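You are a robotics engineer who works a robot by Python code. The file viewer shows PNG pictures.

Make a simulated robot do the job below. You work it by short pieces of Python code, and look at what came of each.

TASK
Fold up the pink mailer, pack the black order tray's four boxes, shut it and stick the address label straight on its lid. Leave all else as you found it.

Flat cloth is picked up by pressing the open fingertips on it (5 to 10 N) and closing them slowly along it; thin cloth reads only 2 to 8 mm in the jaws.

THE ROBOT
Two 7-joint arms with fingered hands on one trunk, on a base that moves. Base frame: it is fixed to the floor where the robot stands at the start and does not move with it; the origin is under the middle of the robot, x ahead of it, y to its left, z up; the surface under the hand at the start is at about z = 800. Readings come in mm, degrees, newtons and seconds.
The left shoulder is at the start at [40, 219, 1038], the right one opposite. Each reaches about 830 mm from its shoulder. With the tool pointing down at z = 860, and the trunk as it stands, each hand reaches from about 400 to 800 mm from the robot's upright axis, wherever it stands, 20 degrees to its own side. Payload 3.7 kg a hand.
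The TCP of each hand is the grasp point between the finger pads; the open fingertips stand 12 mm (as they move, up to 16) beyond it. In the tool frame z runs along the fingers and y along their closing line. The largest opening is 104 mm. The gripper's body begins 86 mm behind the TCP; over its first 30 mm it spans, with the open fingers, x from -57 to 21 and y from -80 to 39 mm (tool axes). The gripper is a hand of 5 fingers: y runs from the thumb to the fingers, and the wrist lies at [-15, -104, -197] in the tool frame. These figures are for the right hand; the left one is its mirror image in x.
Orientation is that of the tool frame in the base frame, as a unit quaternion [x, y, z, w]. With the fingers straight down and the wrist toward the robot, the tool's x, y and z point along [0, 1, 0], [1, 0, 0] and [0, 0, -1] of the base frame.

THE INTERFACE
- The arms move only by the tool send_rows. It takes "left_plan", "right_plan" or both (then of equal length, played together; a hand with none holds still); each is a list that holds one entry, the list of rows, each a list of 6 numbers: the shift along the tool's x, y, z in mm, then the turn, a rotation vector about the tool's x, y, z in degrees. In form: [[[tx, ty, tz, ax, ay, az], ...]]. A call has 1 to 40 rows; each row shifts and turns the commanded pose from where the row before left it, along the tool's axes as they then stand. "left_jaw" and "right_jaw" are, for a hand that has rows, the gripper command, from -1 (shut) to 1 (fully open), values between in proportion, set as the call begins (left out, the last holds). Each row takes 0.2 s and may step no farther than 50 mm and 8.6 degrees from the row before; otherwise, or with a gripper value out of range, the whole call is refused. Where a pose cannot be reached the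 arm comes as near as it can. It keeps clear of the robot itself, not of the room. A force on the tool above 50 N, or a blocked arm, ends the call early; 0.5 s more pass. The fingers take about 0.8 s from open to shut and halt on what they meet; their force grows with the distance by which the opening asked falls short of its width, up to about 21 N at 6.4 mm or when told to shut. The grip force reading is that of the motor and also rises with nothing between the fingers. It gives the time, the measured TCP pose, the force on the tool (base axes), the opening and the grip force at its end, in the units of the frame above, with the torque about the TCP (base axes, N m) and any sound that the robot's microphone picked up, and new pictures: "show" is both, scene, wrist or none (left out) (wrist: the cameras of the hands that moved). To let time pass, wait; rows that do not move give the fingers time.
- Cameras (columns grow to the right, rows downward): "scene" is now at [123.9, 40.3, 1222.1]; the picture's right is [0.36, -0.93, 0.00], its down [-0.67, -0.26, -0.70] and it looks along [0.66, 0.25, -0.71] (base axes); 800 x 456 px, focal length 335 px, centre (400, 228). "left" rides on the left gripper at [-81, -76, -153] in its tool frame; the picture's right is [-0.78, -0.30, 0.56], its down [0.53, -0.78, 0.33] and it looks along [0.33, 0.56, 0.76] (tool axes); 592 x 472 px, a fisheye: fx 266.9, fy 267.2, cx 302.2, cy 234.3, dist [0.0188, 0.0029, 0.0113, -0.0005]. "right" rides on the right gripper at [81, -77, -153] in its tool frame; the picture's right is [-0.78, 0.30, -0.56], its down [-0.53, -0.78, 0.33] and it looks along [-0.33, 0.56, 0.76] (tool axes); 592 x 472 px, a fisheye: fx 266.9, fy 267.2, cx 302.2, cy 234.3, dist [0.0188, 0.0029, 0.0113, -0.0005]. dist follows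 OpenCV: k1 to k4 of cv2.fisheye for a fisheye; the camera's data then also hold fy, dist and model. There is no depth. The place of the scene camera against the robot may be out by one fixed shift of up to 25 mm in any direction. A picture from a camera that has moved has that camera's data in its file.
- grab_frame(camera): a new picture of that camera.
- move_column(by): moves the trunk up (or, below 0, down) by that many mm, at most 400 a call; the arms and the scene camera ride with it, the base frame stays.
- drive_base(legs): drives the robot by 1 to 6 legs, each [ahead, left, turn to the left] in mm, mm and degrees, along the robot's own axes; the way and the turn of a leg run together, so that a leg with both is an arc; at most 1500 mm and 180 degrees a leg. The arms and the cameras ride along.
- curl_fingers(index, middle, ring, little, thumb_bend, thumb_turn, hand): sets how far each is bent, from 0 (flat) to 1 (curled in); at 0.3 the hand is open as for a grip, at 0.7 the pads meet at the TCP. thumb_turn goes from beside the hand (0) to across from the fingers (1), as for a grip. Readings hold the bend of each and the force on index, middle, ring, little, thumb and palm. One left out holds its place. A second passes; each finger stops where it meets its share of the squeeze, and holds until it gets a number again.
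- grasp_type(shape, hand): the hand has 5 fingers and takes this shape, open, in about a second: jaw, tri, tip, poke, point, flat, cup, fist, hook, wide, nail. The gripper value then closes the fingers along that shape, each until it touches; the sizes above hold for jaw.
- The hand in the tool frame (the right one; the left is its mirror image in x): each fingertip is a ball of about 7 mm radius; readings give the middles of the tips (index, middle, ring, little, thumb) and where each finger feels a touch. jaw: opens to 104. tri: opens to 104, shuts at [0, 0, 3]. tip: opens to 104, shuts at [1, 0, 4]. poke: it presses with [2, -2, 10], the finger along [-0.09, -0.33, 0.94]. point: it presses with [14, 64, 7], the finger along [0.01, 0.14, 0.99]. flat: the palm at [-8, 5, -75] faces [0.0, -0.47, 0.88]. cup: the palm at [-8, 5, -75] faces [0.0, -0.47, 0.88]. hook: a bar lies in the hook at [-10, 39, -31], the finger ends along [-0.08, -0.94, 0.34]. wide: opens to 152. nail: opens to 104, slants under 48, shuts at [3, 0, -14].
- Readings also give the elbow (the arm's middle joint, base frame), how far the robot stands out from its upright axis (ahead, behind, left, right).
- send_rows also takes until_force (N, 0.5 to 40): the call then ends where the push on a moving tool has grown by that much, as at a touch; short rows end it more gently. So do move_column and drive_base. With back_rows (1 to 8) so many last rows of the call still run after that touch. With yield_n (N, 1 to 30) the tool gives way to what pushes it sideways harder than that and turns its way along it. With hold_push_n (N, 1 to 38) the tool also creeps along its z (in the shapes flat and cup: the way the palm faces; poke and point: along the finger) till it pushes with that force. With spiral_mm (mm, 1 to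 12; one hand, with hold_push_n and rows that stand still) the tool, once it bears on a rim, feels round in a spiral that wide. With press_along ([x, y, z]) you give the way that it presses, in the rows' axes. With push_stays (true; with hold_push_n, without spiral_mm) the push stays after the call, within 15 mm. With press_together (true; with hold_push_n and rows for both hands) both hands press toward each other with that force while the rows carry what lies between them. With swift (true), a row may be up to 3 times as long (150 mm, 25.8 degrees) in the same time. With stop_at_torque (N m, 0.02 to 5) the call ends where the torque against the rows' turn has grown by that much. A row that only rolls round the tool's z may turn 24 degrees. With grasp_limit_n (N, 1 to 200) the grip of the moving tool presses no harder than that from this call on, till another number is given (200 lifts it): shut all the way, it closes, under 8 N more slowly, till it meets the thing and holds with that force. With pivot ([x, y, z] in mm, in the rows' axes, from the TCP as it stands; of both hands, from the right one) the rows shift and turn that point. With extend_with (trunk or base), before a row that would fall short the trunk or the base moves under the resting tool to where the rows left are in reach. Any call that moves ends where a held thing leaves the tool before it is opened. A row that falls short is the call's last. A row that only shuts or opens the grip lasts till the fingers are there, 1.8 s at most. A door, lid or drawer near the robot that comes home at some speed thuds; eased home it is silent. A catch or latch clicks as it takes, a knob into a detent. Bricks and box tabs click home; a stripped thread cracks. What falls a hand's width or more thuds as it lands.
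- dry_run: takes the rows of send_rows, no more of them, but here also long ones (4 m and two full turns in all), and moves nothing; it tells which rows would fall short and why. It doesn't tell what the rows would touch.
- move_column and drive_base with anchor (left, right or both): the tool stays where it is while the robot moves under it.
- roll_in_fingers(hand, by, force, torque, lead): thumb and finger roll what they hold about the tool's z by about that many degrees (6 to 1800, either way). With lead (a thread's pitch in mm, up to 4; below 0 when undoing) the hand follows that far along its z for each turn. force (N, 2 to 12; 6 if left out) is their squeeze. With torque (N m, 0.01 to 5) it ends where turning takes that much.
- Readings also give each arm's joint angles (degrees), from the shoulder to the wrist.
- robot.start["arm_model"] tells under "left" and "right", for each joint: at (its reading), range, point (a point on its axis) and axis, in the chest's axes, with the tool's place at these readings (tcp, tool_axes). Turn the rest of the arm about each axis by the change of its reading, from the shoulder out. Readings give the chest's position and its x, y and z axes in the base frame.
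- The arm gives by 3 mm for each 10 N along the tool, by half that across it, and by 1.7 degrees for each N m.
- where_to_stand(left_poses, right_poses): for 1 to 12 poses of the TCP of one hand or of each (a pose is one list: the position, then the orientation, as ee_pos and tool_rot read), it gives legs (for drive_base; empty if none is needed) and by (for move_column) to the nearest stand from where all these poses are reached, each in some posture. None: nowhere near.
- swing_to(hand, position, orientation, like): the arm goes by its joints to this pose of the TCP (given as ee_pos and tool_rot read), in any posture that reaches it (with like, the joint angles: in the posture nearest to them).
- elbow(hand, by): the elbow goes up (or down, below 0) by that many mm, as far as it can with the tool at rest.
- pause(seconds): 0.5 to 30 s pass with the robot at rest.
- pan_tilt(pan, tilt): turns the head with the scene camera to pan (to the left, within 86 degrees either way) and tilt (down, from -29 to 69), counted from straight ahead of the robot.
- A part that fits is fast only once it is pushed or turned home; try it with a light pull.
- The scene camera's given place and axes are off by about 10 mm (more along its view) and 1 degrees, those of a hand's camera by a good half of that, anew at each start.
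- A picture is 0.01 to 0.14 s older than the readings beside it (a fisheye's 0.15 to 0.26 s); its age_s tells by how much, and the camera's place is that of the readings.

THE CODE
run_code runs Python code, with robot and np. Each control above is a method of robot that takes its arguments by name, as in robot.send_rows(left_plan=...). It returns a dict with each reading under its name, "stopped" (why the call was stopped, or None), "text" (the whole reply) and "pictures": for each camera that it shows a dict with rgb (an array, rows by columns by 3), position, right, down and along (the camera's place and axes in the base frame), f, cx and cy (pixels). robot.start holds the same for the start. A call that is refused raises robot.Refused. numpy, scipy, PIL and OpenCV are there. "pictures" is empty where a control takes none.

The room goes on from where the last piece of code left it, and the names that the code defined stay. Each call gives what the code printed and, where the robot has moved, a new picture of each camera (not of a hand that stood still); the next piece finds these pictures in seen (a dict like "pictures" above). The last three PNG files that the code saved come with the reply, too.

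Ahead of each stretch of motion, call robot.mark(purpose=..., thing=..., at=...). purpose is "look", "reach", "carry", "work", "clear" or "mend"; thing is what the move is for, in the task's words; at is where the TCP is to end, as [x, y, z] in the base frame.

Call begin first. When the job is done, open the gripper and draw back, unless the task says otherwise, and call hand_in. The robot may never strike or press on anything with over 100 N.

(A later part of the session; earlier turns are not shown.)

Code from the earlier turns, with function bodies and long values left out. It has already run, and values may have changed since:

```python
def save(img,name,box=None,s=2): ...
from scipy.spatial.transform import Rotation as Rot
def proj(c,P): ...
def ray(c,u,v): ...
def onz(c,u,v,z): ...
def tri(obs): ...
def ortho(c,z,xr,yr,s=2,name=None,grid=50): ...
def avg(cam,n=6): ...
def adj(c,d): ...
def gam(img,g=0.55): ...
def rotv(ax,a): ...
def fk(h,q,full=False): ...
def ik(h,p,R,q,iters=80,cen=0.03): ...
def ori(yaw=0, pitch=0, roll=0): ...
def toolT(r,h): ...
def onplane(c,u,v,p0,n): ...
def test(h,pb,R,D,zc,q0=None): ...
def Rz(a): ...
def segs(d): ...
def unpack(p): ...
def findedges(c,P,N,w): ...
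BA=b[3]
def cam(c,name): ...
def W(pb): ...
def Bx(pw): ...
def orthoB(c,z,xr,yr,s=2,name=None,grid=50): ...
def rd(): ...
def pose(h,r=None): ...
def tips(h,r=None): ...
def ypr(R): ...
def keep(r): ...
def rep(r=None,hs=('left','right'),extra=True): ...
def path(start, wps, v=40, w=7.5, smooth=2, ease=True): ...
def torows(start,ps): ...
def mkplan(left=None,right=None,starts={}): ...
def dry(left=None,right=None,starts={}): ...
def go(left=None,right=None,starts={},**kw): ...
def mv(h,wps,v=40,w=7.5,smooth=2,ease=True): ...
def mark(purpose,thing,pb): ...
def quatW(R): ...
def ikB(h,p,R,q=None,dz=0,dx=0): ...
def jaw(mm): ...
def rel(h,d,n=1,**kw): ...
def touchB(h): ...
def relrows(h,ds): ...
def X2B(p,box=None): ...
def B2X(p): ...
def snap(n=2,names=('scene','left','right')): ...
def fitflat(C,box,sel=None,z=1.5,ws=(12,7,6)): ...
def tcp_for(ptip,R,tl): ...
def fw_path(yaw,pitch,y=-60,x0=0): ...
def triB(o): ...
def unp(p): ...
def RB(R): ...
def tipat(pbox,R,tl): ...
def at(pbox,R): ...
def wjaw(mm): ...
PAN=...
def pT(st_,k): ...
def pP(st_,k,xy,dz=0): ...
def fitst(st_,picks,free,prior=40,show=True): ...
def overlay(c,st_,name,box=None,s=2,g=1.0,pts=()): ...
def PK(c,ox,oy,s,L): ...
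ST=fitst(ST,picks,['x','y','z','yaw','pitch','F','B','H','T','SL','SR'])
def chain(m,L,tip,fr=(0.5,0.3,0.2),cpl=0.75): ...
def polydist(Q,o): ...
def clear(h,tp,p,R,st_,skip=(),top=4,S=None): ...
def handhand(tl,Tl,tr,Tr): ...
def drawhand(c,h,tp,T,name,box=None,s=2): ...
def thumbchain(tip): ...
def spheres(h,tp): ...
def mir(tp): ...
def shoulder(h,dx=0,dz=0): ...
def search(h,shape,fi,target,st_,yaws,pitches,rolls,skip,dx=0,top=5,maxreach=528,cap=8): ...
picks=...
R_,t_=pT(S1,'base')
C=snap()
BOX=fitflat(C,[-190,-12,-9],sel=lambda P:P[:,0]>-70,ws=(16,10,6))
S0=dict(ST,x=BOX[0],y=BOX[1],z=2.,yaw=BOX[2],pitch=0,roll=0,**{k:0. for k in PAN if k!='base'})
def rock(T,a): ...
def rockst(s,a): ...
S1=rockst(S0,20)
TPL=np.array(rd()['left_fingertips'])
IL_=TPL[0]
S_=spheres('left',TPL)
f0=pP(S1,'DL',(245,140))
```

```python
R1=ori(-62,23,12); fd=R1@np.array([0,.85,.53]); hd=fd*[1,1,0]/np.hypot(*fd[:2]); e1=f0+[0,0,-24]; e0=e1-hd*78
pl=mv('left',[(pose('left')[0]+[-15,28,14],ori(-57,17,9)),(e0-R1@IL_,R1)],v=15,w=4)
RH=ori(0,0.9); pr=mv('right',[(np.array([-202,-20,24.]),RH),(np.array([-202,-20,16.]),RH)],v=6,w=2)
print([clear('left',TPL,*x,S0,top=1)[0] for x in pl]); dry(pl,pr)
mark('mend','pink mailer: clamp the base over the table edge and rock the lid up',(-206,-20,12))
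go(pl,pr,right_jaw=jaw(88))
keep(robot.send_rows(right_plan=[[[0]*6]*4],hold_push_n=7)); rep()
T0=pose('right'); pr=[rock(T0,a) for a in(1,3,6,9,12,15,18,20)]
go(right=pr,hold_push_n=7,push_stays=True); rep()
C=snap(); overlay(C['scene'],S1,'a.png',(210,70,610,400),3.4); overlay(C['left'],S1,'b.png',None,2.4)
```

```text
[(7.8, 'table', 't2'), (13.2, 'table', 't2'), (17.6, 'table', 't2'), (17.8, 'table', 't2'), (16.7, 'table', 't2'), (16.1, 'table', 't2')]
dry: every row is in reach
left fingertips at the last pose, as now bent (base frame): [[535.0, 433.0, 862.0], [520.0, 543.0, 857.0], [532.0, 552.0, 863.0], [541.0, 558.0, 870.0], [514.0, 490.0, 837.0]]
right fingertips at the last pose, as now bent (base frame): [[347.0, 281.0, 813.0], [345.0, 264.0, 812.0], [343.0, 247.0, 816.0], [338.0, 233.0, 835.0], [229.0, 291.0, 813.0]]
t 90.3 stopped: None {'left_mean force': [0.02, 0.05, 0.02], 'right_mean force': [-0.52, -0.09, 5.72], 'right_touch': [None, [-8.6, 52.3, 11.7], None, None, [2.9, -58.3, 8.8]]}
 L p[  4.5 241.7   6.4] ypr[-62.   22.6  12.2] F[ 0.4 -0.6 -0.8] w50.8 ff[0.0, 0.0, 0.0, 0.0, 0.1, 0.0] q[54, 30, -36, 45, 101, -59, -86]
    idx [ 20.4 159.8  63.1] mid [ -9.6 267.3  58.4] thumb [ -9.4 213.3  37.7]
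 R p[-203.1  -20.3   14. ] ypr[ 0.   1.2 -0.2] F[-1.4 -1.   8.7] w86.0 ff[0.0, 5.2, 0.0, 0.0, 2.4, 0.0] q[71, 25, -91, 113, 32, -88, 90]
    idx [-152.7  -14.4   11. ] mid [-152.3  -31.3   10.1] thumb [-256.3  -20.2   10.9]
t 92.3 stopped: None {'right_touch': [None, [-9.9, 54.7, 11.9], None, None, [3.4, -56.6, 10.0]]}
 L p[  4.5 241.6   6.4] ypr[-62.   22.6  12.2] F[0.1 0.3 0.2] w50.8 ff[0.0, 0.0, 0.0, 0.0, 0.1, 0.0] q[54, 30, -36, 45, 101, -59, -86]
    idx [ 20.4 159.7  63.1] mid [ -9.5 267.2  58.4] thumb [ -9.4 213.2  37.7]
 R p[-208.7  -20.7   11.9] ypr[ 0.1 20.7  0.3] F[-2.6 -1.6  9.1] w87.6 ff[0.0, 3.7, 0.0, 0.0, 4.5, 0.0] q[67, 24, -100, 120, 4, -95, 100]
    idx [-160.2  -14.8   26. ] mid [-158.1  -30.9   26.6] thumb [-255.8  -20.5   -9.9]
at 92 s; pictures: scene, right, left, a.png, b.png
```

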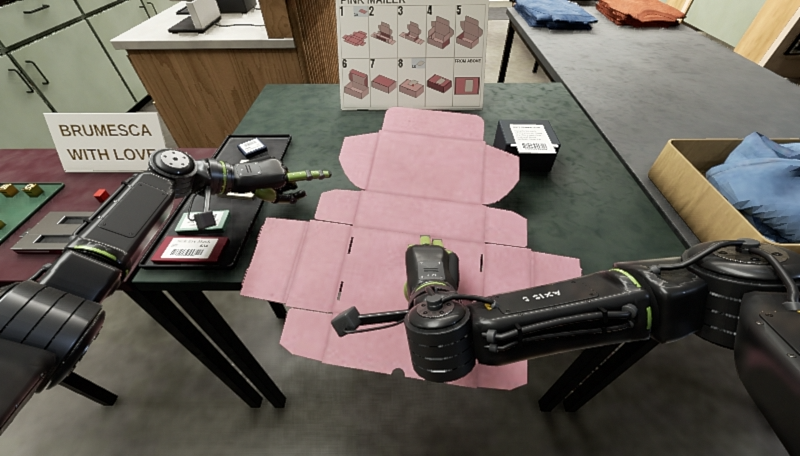

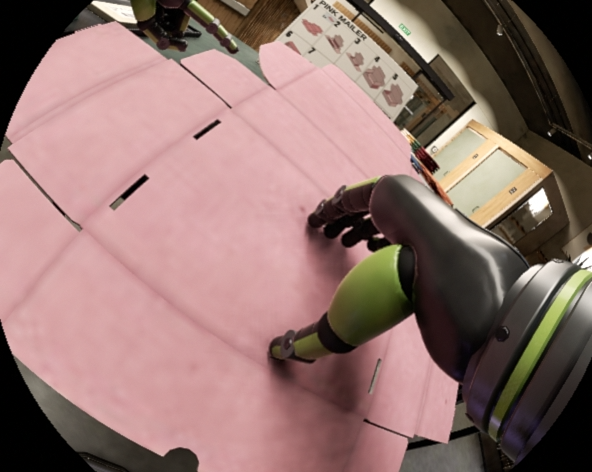

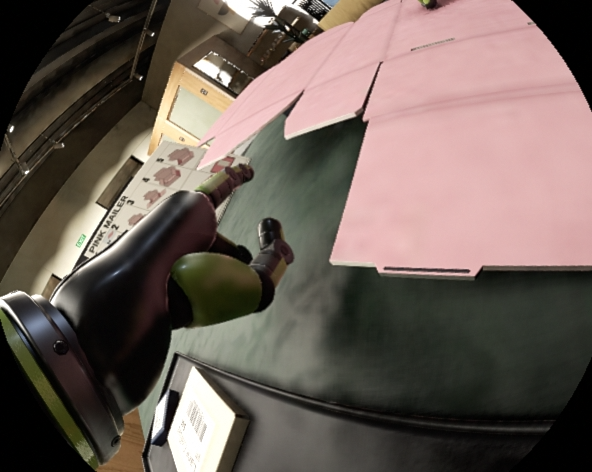

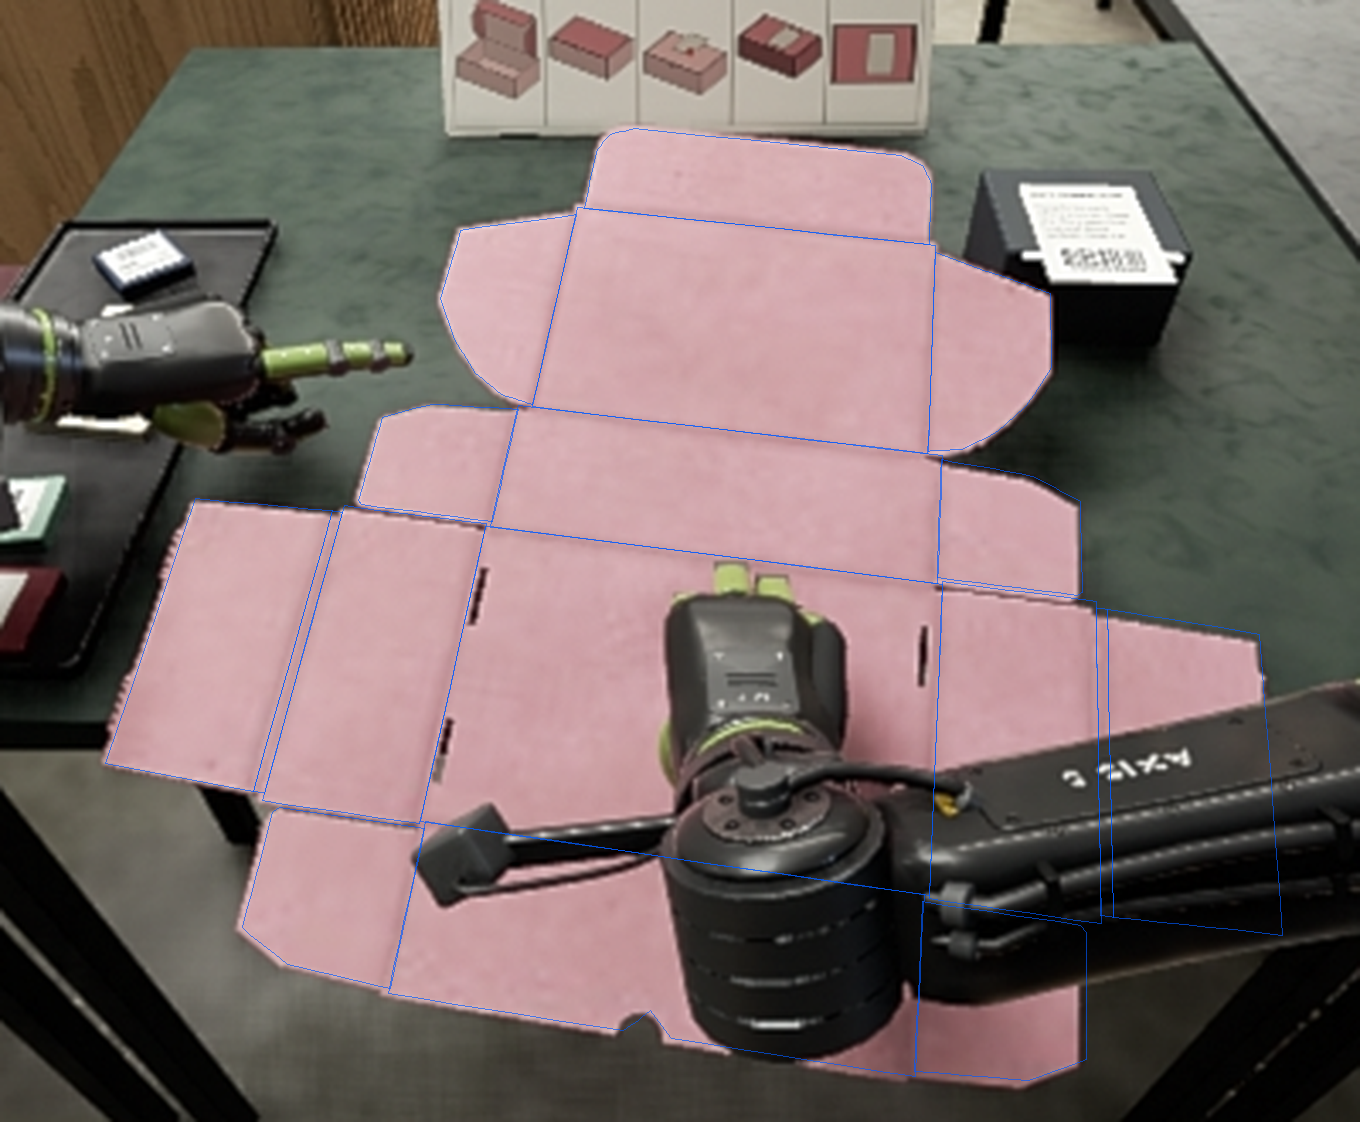

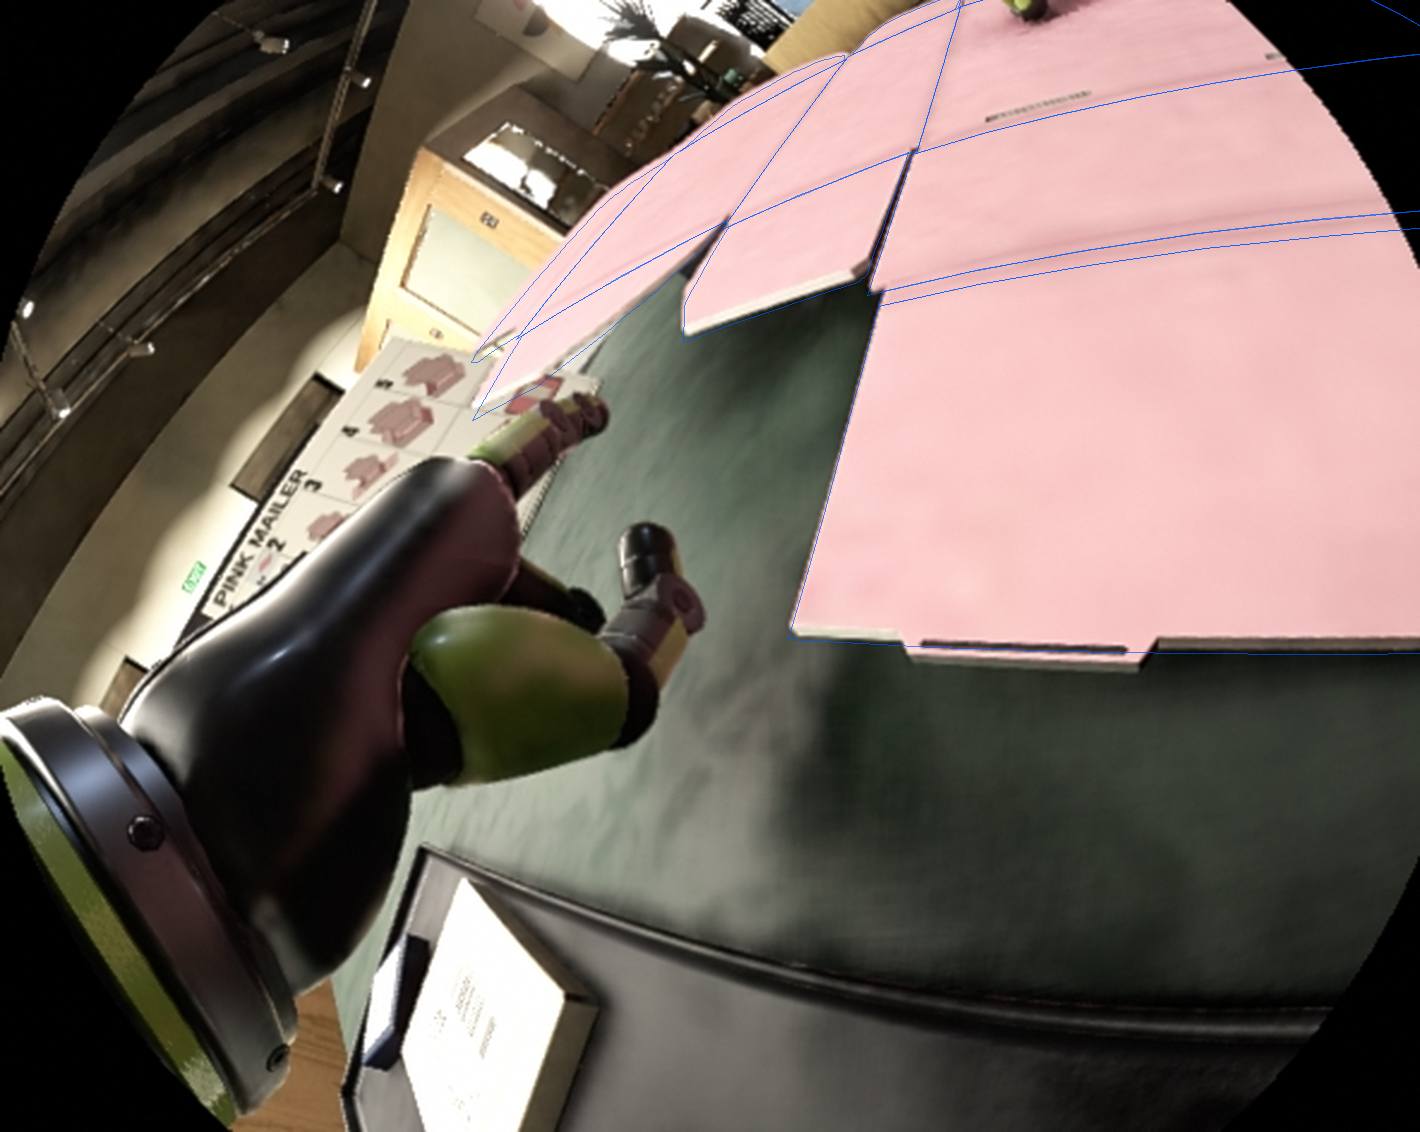

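```python
e1=f0+[0,0,-26]; pl=mv('left',[(e1-R1@IL_,R1)],v=22); print([clear('left',TPL,*x,S1,top=1)[0] for x in pl])
mark('work','pink mailer: raise the back wall',pl[-1][0])
go(left=pl); rep(hs=['left'])
T1=pose('right'); pr=[rock(T1,-a) for a in(1,3,6,9,12,15,18,20.5,22,22.5)]
go(right=pr,hold_push_n=15,push_stays=True); rep(); print(rd()['left_fingertips'][0])
S2=dict(S0,B=17,H=8,DL=8)
C=snap(); overlay(C['scene'],S2,'a.png',(210,70,610,400),3.4); overlay(C['left'],S2,'b.png',None,2.4)
```

```text
[(16.2, 'table', 't2'), (9.0, 'DL', 'i3'), (2.7, 'DL', 'i2'), (-2.5, 'DL', 'i1'), (-3.8, 'DL', 'i1')]
t 93.9 stopped: None {'left_touch': [[-12.2, 63.3, -66.9], None, None, None, None], 'right_touch': [None, [-9.8, 52.5, 12.1], None, None, [2.8, -56.8, 9.8]]}
 L p[ 46.4 175.7   3.6] ypr[-61.8  23.1  11.9] F[ 0.2  1.2 -0.5] w49.6 ff[0.5, 0.0, 0.1, 0.1, 0.0, 0.0] q[63, 16, -36, 25, 99, -57, -92]
    idx [62.2 96.  58.8] mid [ 32.4 201.7  55.3] thumb [ 32.6 147.6  35.2]
t 96.4 stopped: None {'left_touch': [[-18.4, 99.6, -33.1], None, None, None, None], 'right_touch': [None, [-10.6, 48.6, 11.7], None, None, None]}
 L p[ 47.7 176.8   3.2] ypr[-61.5  23.1  11.8] F[ 2.4  2.2 -1.3] w51.0 ff[3.1, 0.1, 0.1, 0.0, 0.0, 0.0] q[63, 16, -36, 25, 98, -57, -92]
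    idx [63.  94.5 60.5] mid [ 33.6 202.8  54.9] thumb [ 34.1 148.6  34.8]
 R p[-198.8  -20.9   14.9] ypr[-0.1 -0.   0.2] F[-3.8 -0.8 15.1] w86.6 ff[0.0, 16.2, 0.0, 0.1, 0.0, 0.1] q[70, 25, -88, 112, 33, -88, 88]
    idx [-148.4  -15.1   10.9] mid [-150.7  -31.3   10.5] thumb [-249.6  -20.9   11.7]
[-13.6, 97.3, -25.2]
at 96 s; pictures: scene, right, left, a.png, b.png
```

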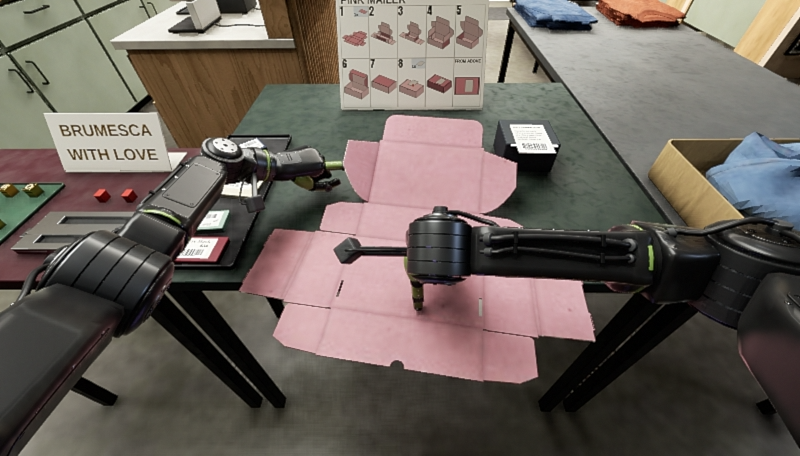

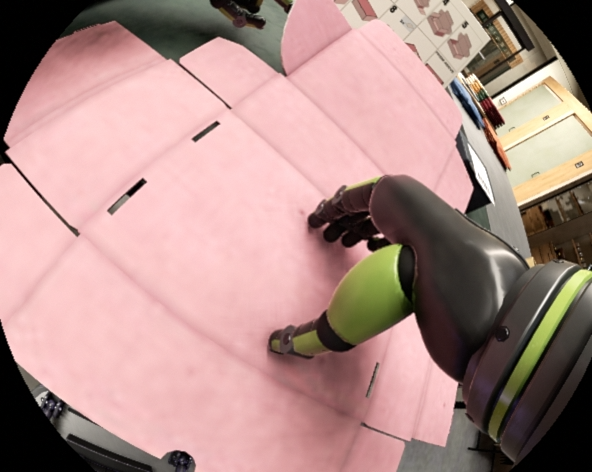

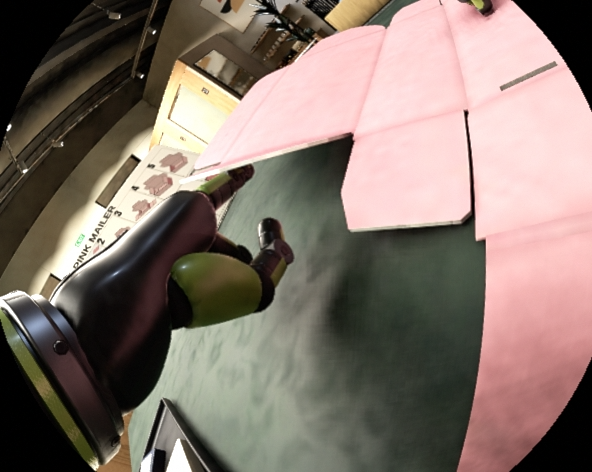

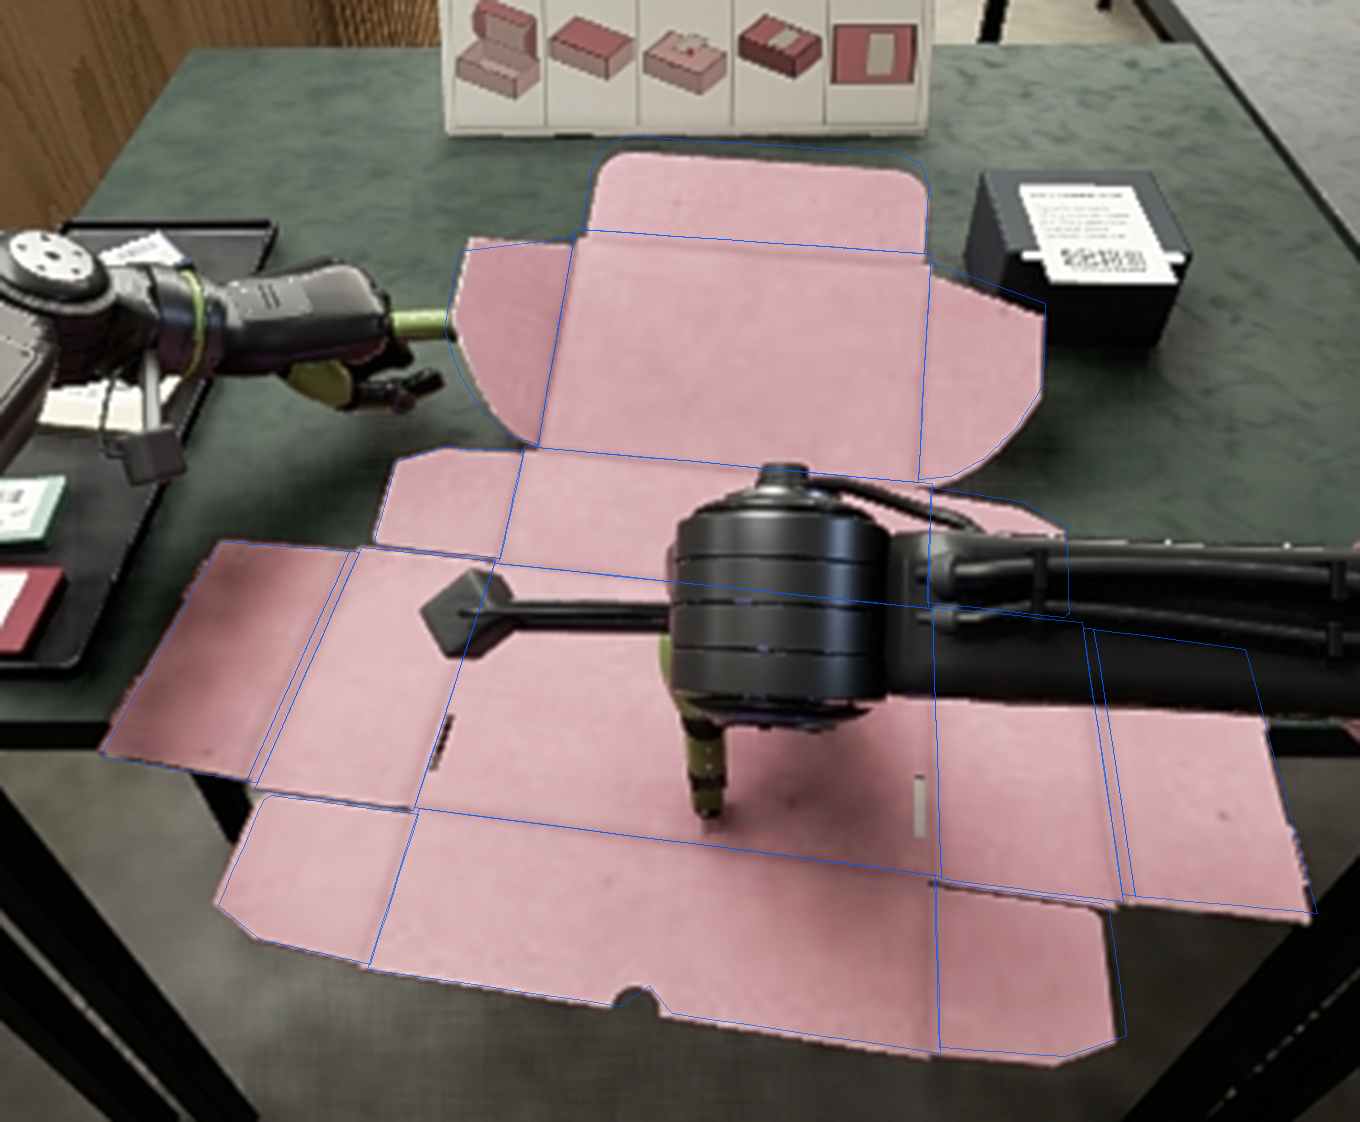

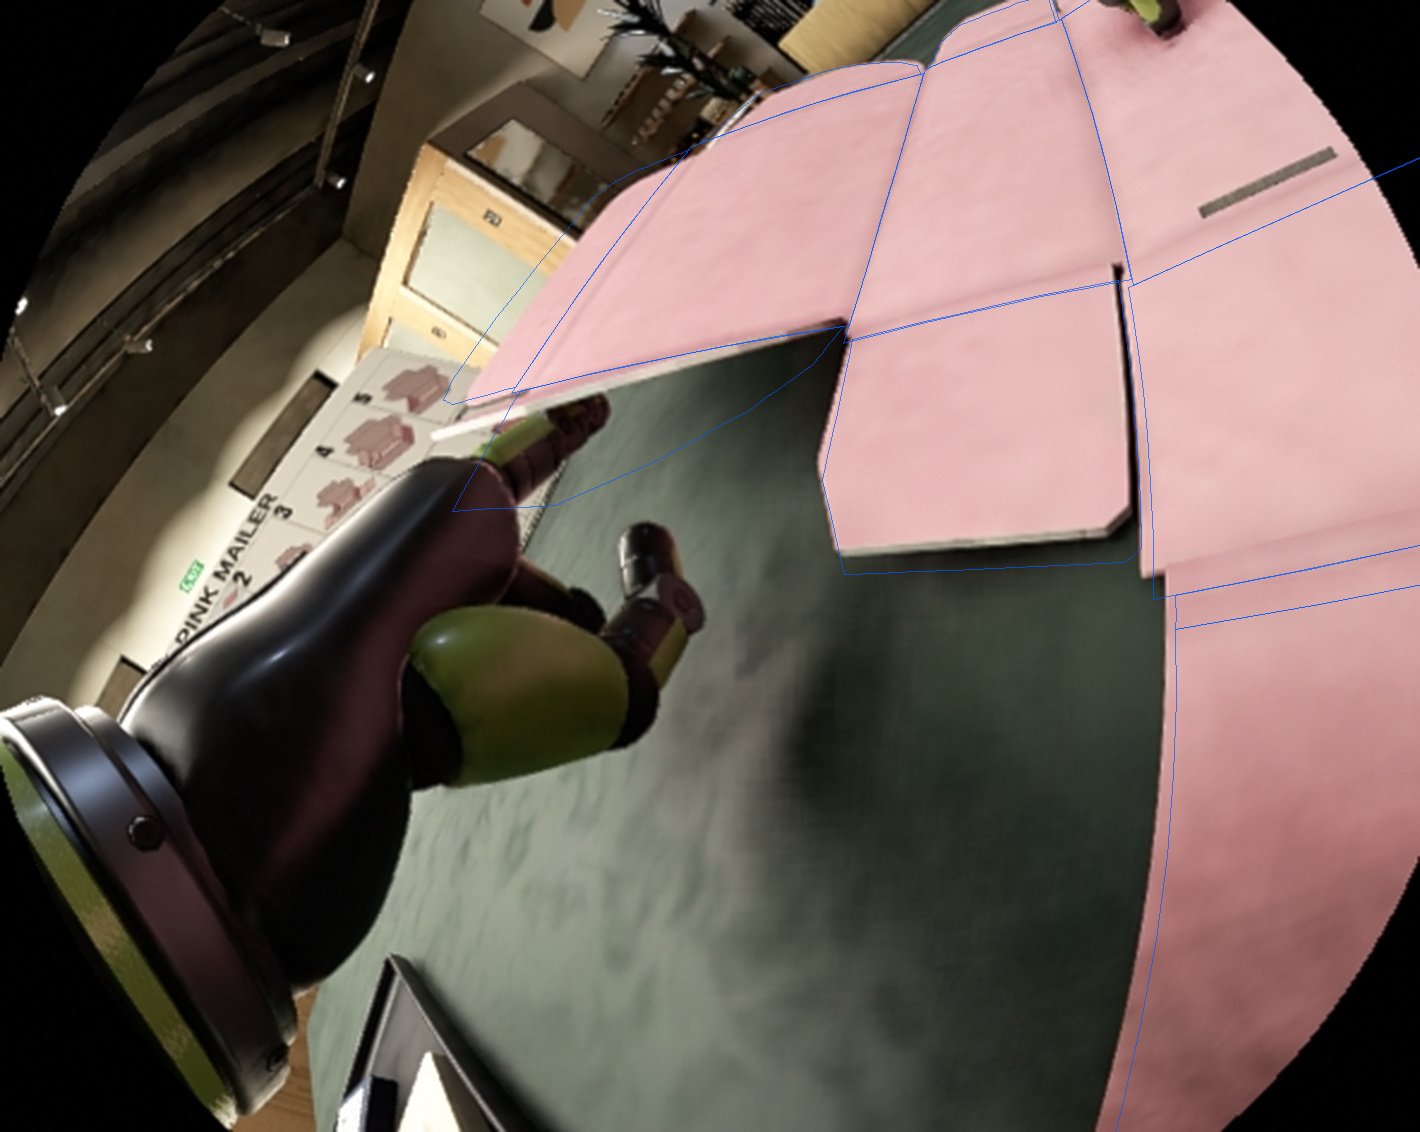

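```python
picks=PK(C['scene'],210,70,3.4,[('T',(387.3,0),(763,161)),('H',(313.3,-113),(931,263)),('H',(313.3,113),(578,238)),('DL',(284.5,182.8),(469,238)),('DL',(229,182.8),(452,315)),('DR',(284.5,-182.8),(1045,317)),('H',(159.3,113),(539,446)),('H',(159.3,-113),(925,485)),
 ('F',(-158.8,11),(611,1006)),('F',(-158.8,-11),(660,1013)),('EFL',(-140.5,196.5),(214,904)),('EFR',(-140.5,-196.5),(1116,1041)),('IL',(-74.5,286.4),(98,755)),('IR',(-74.5,-286.4),(1310,921)),('base',(-26,-117.5),(919,776)),('base',(-58,-117.5),(919,837))])
picks+=PK(C['left'],0,0,2.4,[('DL',(284.5,182.8),(431,434)),('H',(159.3,113),(846,320)),('EBL',(140.5,196.5),(838,548)),('base',(58,117.5),(1201,212)),('base',(26,117.5),(1333,153))])
S2=fitst(S2,picks,['x','y','yaw','F','B','H','DL']); BOX=np.array([S2['x'],S2['y'],S2['yaw']])
TPL=np.array(rd()['left_fingertips']); IL_=TPL[0]; S_=spheres('left',TPL)
for k in('DL','H'):
    R_,t_=pT(S2,k); print(k,(tips('left')[0]-t_)@R_)
print(clear('left',TPL,*pose('left'),S2))
```

```text
{'x': -186.7, 'y': -13.2, 'yaw': -8.4, 'F': 0.3, 'B': 17.9, 'H': 2.9, 'DL': 33.6} res [1.5 1.4 1.6 3.4 3.7 1.4 0.4 1.1 0.8 1.8 1.  2.  1.4 2.  1.5 1.6 4.7 0.4 8.  9.3 9.5]
DL [242.2 140.8 -12.6]
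H [242.2 143.1   4.9]
[(4.0, 'DL', 'i3'), (13.4, 'table', 't2'), (22.8, 'H', 'i3'), (37.5, 'EBL', 't2')]
at 96 s; pictures: none, as the robot has not moved
```

```python
def lidpose(th,hp,ypr_,H=5,DL=25):
    s=dict(S2,B=th,H=H,DL=DL); R_,t_=pT(s,'H'); R=ori(*ypr_); return (R_@np.array(hp,float)+t_-R@IL_,R),s
keysL=[(27,(240,126,-7),(-65,20,15)),(38,(238,112,-10),(-72,20,24)),(60,(236,108,-10),(-82,23,36)),(80,(234,108,-10),(-90,26,46)),(100,(234,108,-10),(-93,27,55)),(118,(234,108,-10),(-94,27,62))]
for k in keysL:
    T,s=lidpose(*k); print(k[0],T[0],clear('left',TPL,*T,s,top=3,S=S_),ikB('left',*T)[1][:62],clear('right',rd()['right_fingertips'],*pose('right'),s,skip=[('base',['i3','m3','r3','t3']),('table',['i3','m3','r3','t3'])],top=1))
def arcL(a,b,step=5):
    K=[(18,(242,143,3),tuple(ypr(Tst[1])))]+keysL; th=[k[0] for k in K]; out=[]
    for t in np.linspace(a,b,int(np.ceil(abs(b-a)/step))+1)[1:]:
        out.append(lidpose(t,[np.interp(t,th,[k[1][i] for k in K]) for i in range(3)],[np.interp(t,th,[k[2][i] for k in K]) for i in range(3)],H=np.interp(t,[18,30],[3,5]))[0])
    return out
Tst=pose('left'); pl=mv('left',arcL(18,60),v=14,w=5); dry(left=pl)
```

```text
27 [ 42.4 165.7  23.3] [(-7.9, 'DL', 'i1'), (6.6, 'H', 'i3'), (32.5, 'table', 't2')] e   0 a  0 mar  33 q[ 61.  17. -31.  35.  87. -60. -86.] elb[- [(13.3, 'F', 't3')]
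38 [ 42.6 157.1  50.7] [(-9.7, 'DL', 'i1'), (-0.7, 'H', 'i3'), (38.5, 'EBL', 't2')] e   0 a  0 mar  40 q[ 60.  18. -32.  42.  88. -61. -92.] elb[- [(13.3, 'F', 't3')]
60 [ 24.  155.6  94.4] [(-5.4, 'DL', 'i1'), (-2.2, 'H', 'i3'), (48.3, 'EBL', 't2')] e   0 a  0 mar  45 q[  57.   22.  -27.   52.   92.  -67. -104. [(13.3, 'F', 't3')]
80 [ -5.4 153.9 118.1] [(-0.7, 'DL', 'i3'), (-0.6, 'H', 'i3'), (51.1, 'EBL', 't2')] e   0 a  0 mar  42 q[  53.   24.  -21.   59.   97.  -73. -115. [(13.3, 'F', 't3')]
100 [-48.7 157.3 127.8] [(0.1, 'DL', 'i3'), (0.2, 'H', 'i3'), (48.0, 'EBL', 't2')] e   0 a  0 mar  42 q[  42.   27.  -16.   75.   99.  -73. -120. [(12.8, 'B', 'm1')]
118 [-90.2 162.6 120.8] [(0.6, 'DL', 'i3'), (0.7, 'H', 'i3'), (43.8, 'EBL', 't2')] e   0 a  0 mar  43 q[  31.   29.   -9.   87.  100.  -72. -124. [(-11.3, 'H', 'palm')]
dry: every row is in reach
left fingertips at the last pose, as now bent (base frame): [[487.0, 347.0, 935.0], [514.0, 455.0, 941.0], [524.0, 460.0, 952.0], [532.0, 462.0, 963.0], [499.0, 408.0, 913.0]]
at 96 s; pictures: scene
```

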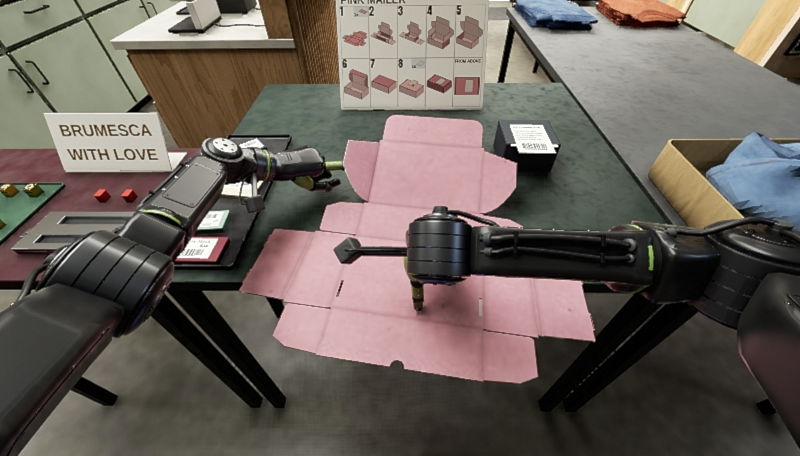

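```python
keysL=[(27,(240,127,-7),(-68,27,20)),(38,(238,113,-10),(-77,29,30)),(60,(236,108,-10),(-86,28,42)),(80,(234,108,-10),(-91,27,48)),(100,(234,108,-10),(-93,27,55)),(118,(234,108,-10),(-94,27,62))]
for k in keysL[:3]:
    T,s=lidpose(*k,DL=28); print(k[0],clear('left',TPL,*T,s,top=3,S=S_),ikB('left',*T)[1][:62])
pl=mv('left',arcL(18,60),v=14,w=5); d_=dry(left=pl)
if 'every row' in d_['text']:
    mark('work','pink mailer: raise the back wall',pl[-1][0]); go(left=pl+[pl[-1]]*3); rep(); print(np.array(rd()['left_mean force'])@Rz(BA))
    S3=dict(S2,B=60,H=5,DL=20); C=snap(); overlay(C['scene'],S3,'a.png',(210,50,610,400),3.2); overlay(C['right'],S3,'b.png',None,2.4)
```

```text
27 [(2.9, 'DL', 'i1'), (7.5, 'H', 'i3'), (23.4, 'table', 't2')] e   3 a  0 mar   1 q[  72.    9.  -16.    3.   89.  -63. -118.
38 [(0.6, 'DL', 'i3'), (1.4, 'H', 'i3'), (45.8, 'table', 't2')] e  15 a  0 mar  15 q[  67.   11.  -21.   17.   94.  -69. -122.
60 [(-1.2, 'DL', 'i3'), (-1.1, 'H', 'i3'), (56.0, 'EBL', 't3')] e   0 a  0 mar  32 q[  62.   16.  -19.   34.   94.  -74. -124.
dry: left hand would fall short: row 4, 5 (row 4: joint 4 at its end (1 is at the shoulder); short by 6.0 mm and 2.0 degrees; another posture of the arm reaches the last pose; with extend_with the robot looks for a place from which the rows are in reach)
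left fingertips at the last pose, as now bent (base frame): [[488.0, 347.0, 935.0], [527.0, 452.0, 937.0], [537.0, 455.0, 948.0], [543.0, 458.0, 959.0], [509.0, 404.0, 910.0]]
at 96 s; pictures: scene
```

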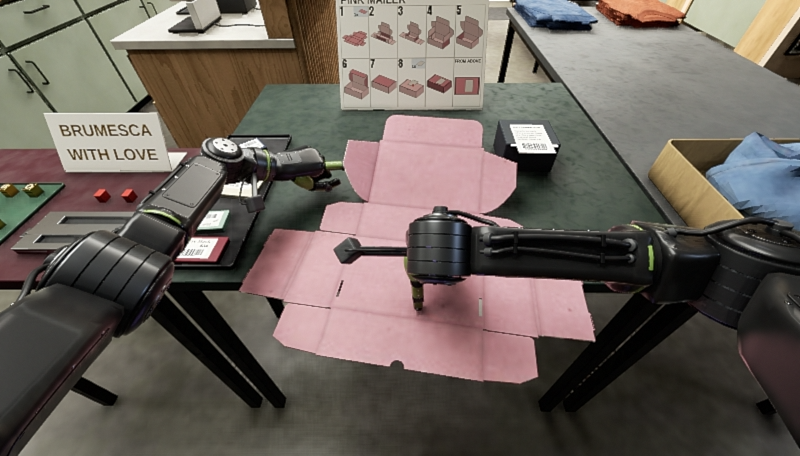

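```python
keysL=[(27,(239,127,-7),(-65,26,20)),(38,(236,113,-10),(-72,28,30)),(60,(234,108,-10),(-83,28,42)),(80,(234,108,-10),(-91,27,48)),(100,(234,108,-10),(-93,27,55)),(118,(234,108,-10),(-94,27,62))]
pl=mv('left',arcL(18,60),v=14,w=5); d_=dry(left=pl)
if 'every row' in d_['text']:
    mark('work','pink mailer: raise the back wall',pl[-1][0]); go(left=pl+[pl[-1]]*3); rep(); print(np.array(rd()['left_mean force'])@Rz(BA))
    S3=dict(S2,B=60,H=5,DL=20); C=snap(); overlay(C['scene'],S3,'a.png',(210,50,610,400),3.2); overlay(C['right'],S3,'b.png',None,2.4)
```

```text
dry: every row is in reach
left fingertips at the last pose, as now bent (base frame): [[487.0, 347.0, 934.0], [521.0, 454.0, 935.0], [530.0, 458.0, 947.0], [537.0, 461.0, 958.0], [506.0, 405.0, 909.0]]
t 99.5 stopped: None {'left_mean force': [1.8, 0.34, -0.61], 'left_touch': [[-14.4, 58.7, -64.7], None, None, None, None], 'right_mean force': [-1.95, -3.08, 14.17], 'right_touch': [None, [-9.4, 54.4, 11.4], None, None, None]}
 L p[ 30.6 148.8  93.7] ypr[-83.6  27.8  41.8] F[ 2.   0.2 -0.5] w48.9 ff[1.8, 0.1, 0.1, 0.1, 0.1, 0.1] q[59, 23, -33, 46, 106, -65, -118]
    idx [ -8.5  71.9 135.9] mid [  2.8 179.5 136.5] thumb [ -6.3 129.3 109.4]
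 R p[-198.5  -21.8   16.1] ypr[-0.4  0.2  0. ] F[-0.4 -2.6 13.6] w89.6 ff[0.0, 13.7, 0.0, 0.1, 0.0, 0.0] q[70, 25, -88, 112, 33, -89, 88]
    idx [-148.   -16.2   12.2] mid [-145.6  -32.9   12.7] thumb [-250.   -22.    12.3]
[ 1.7  0.6 -0.6]
at 100 s; pictures: scene, left, a.png, b.png
```

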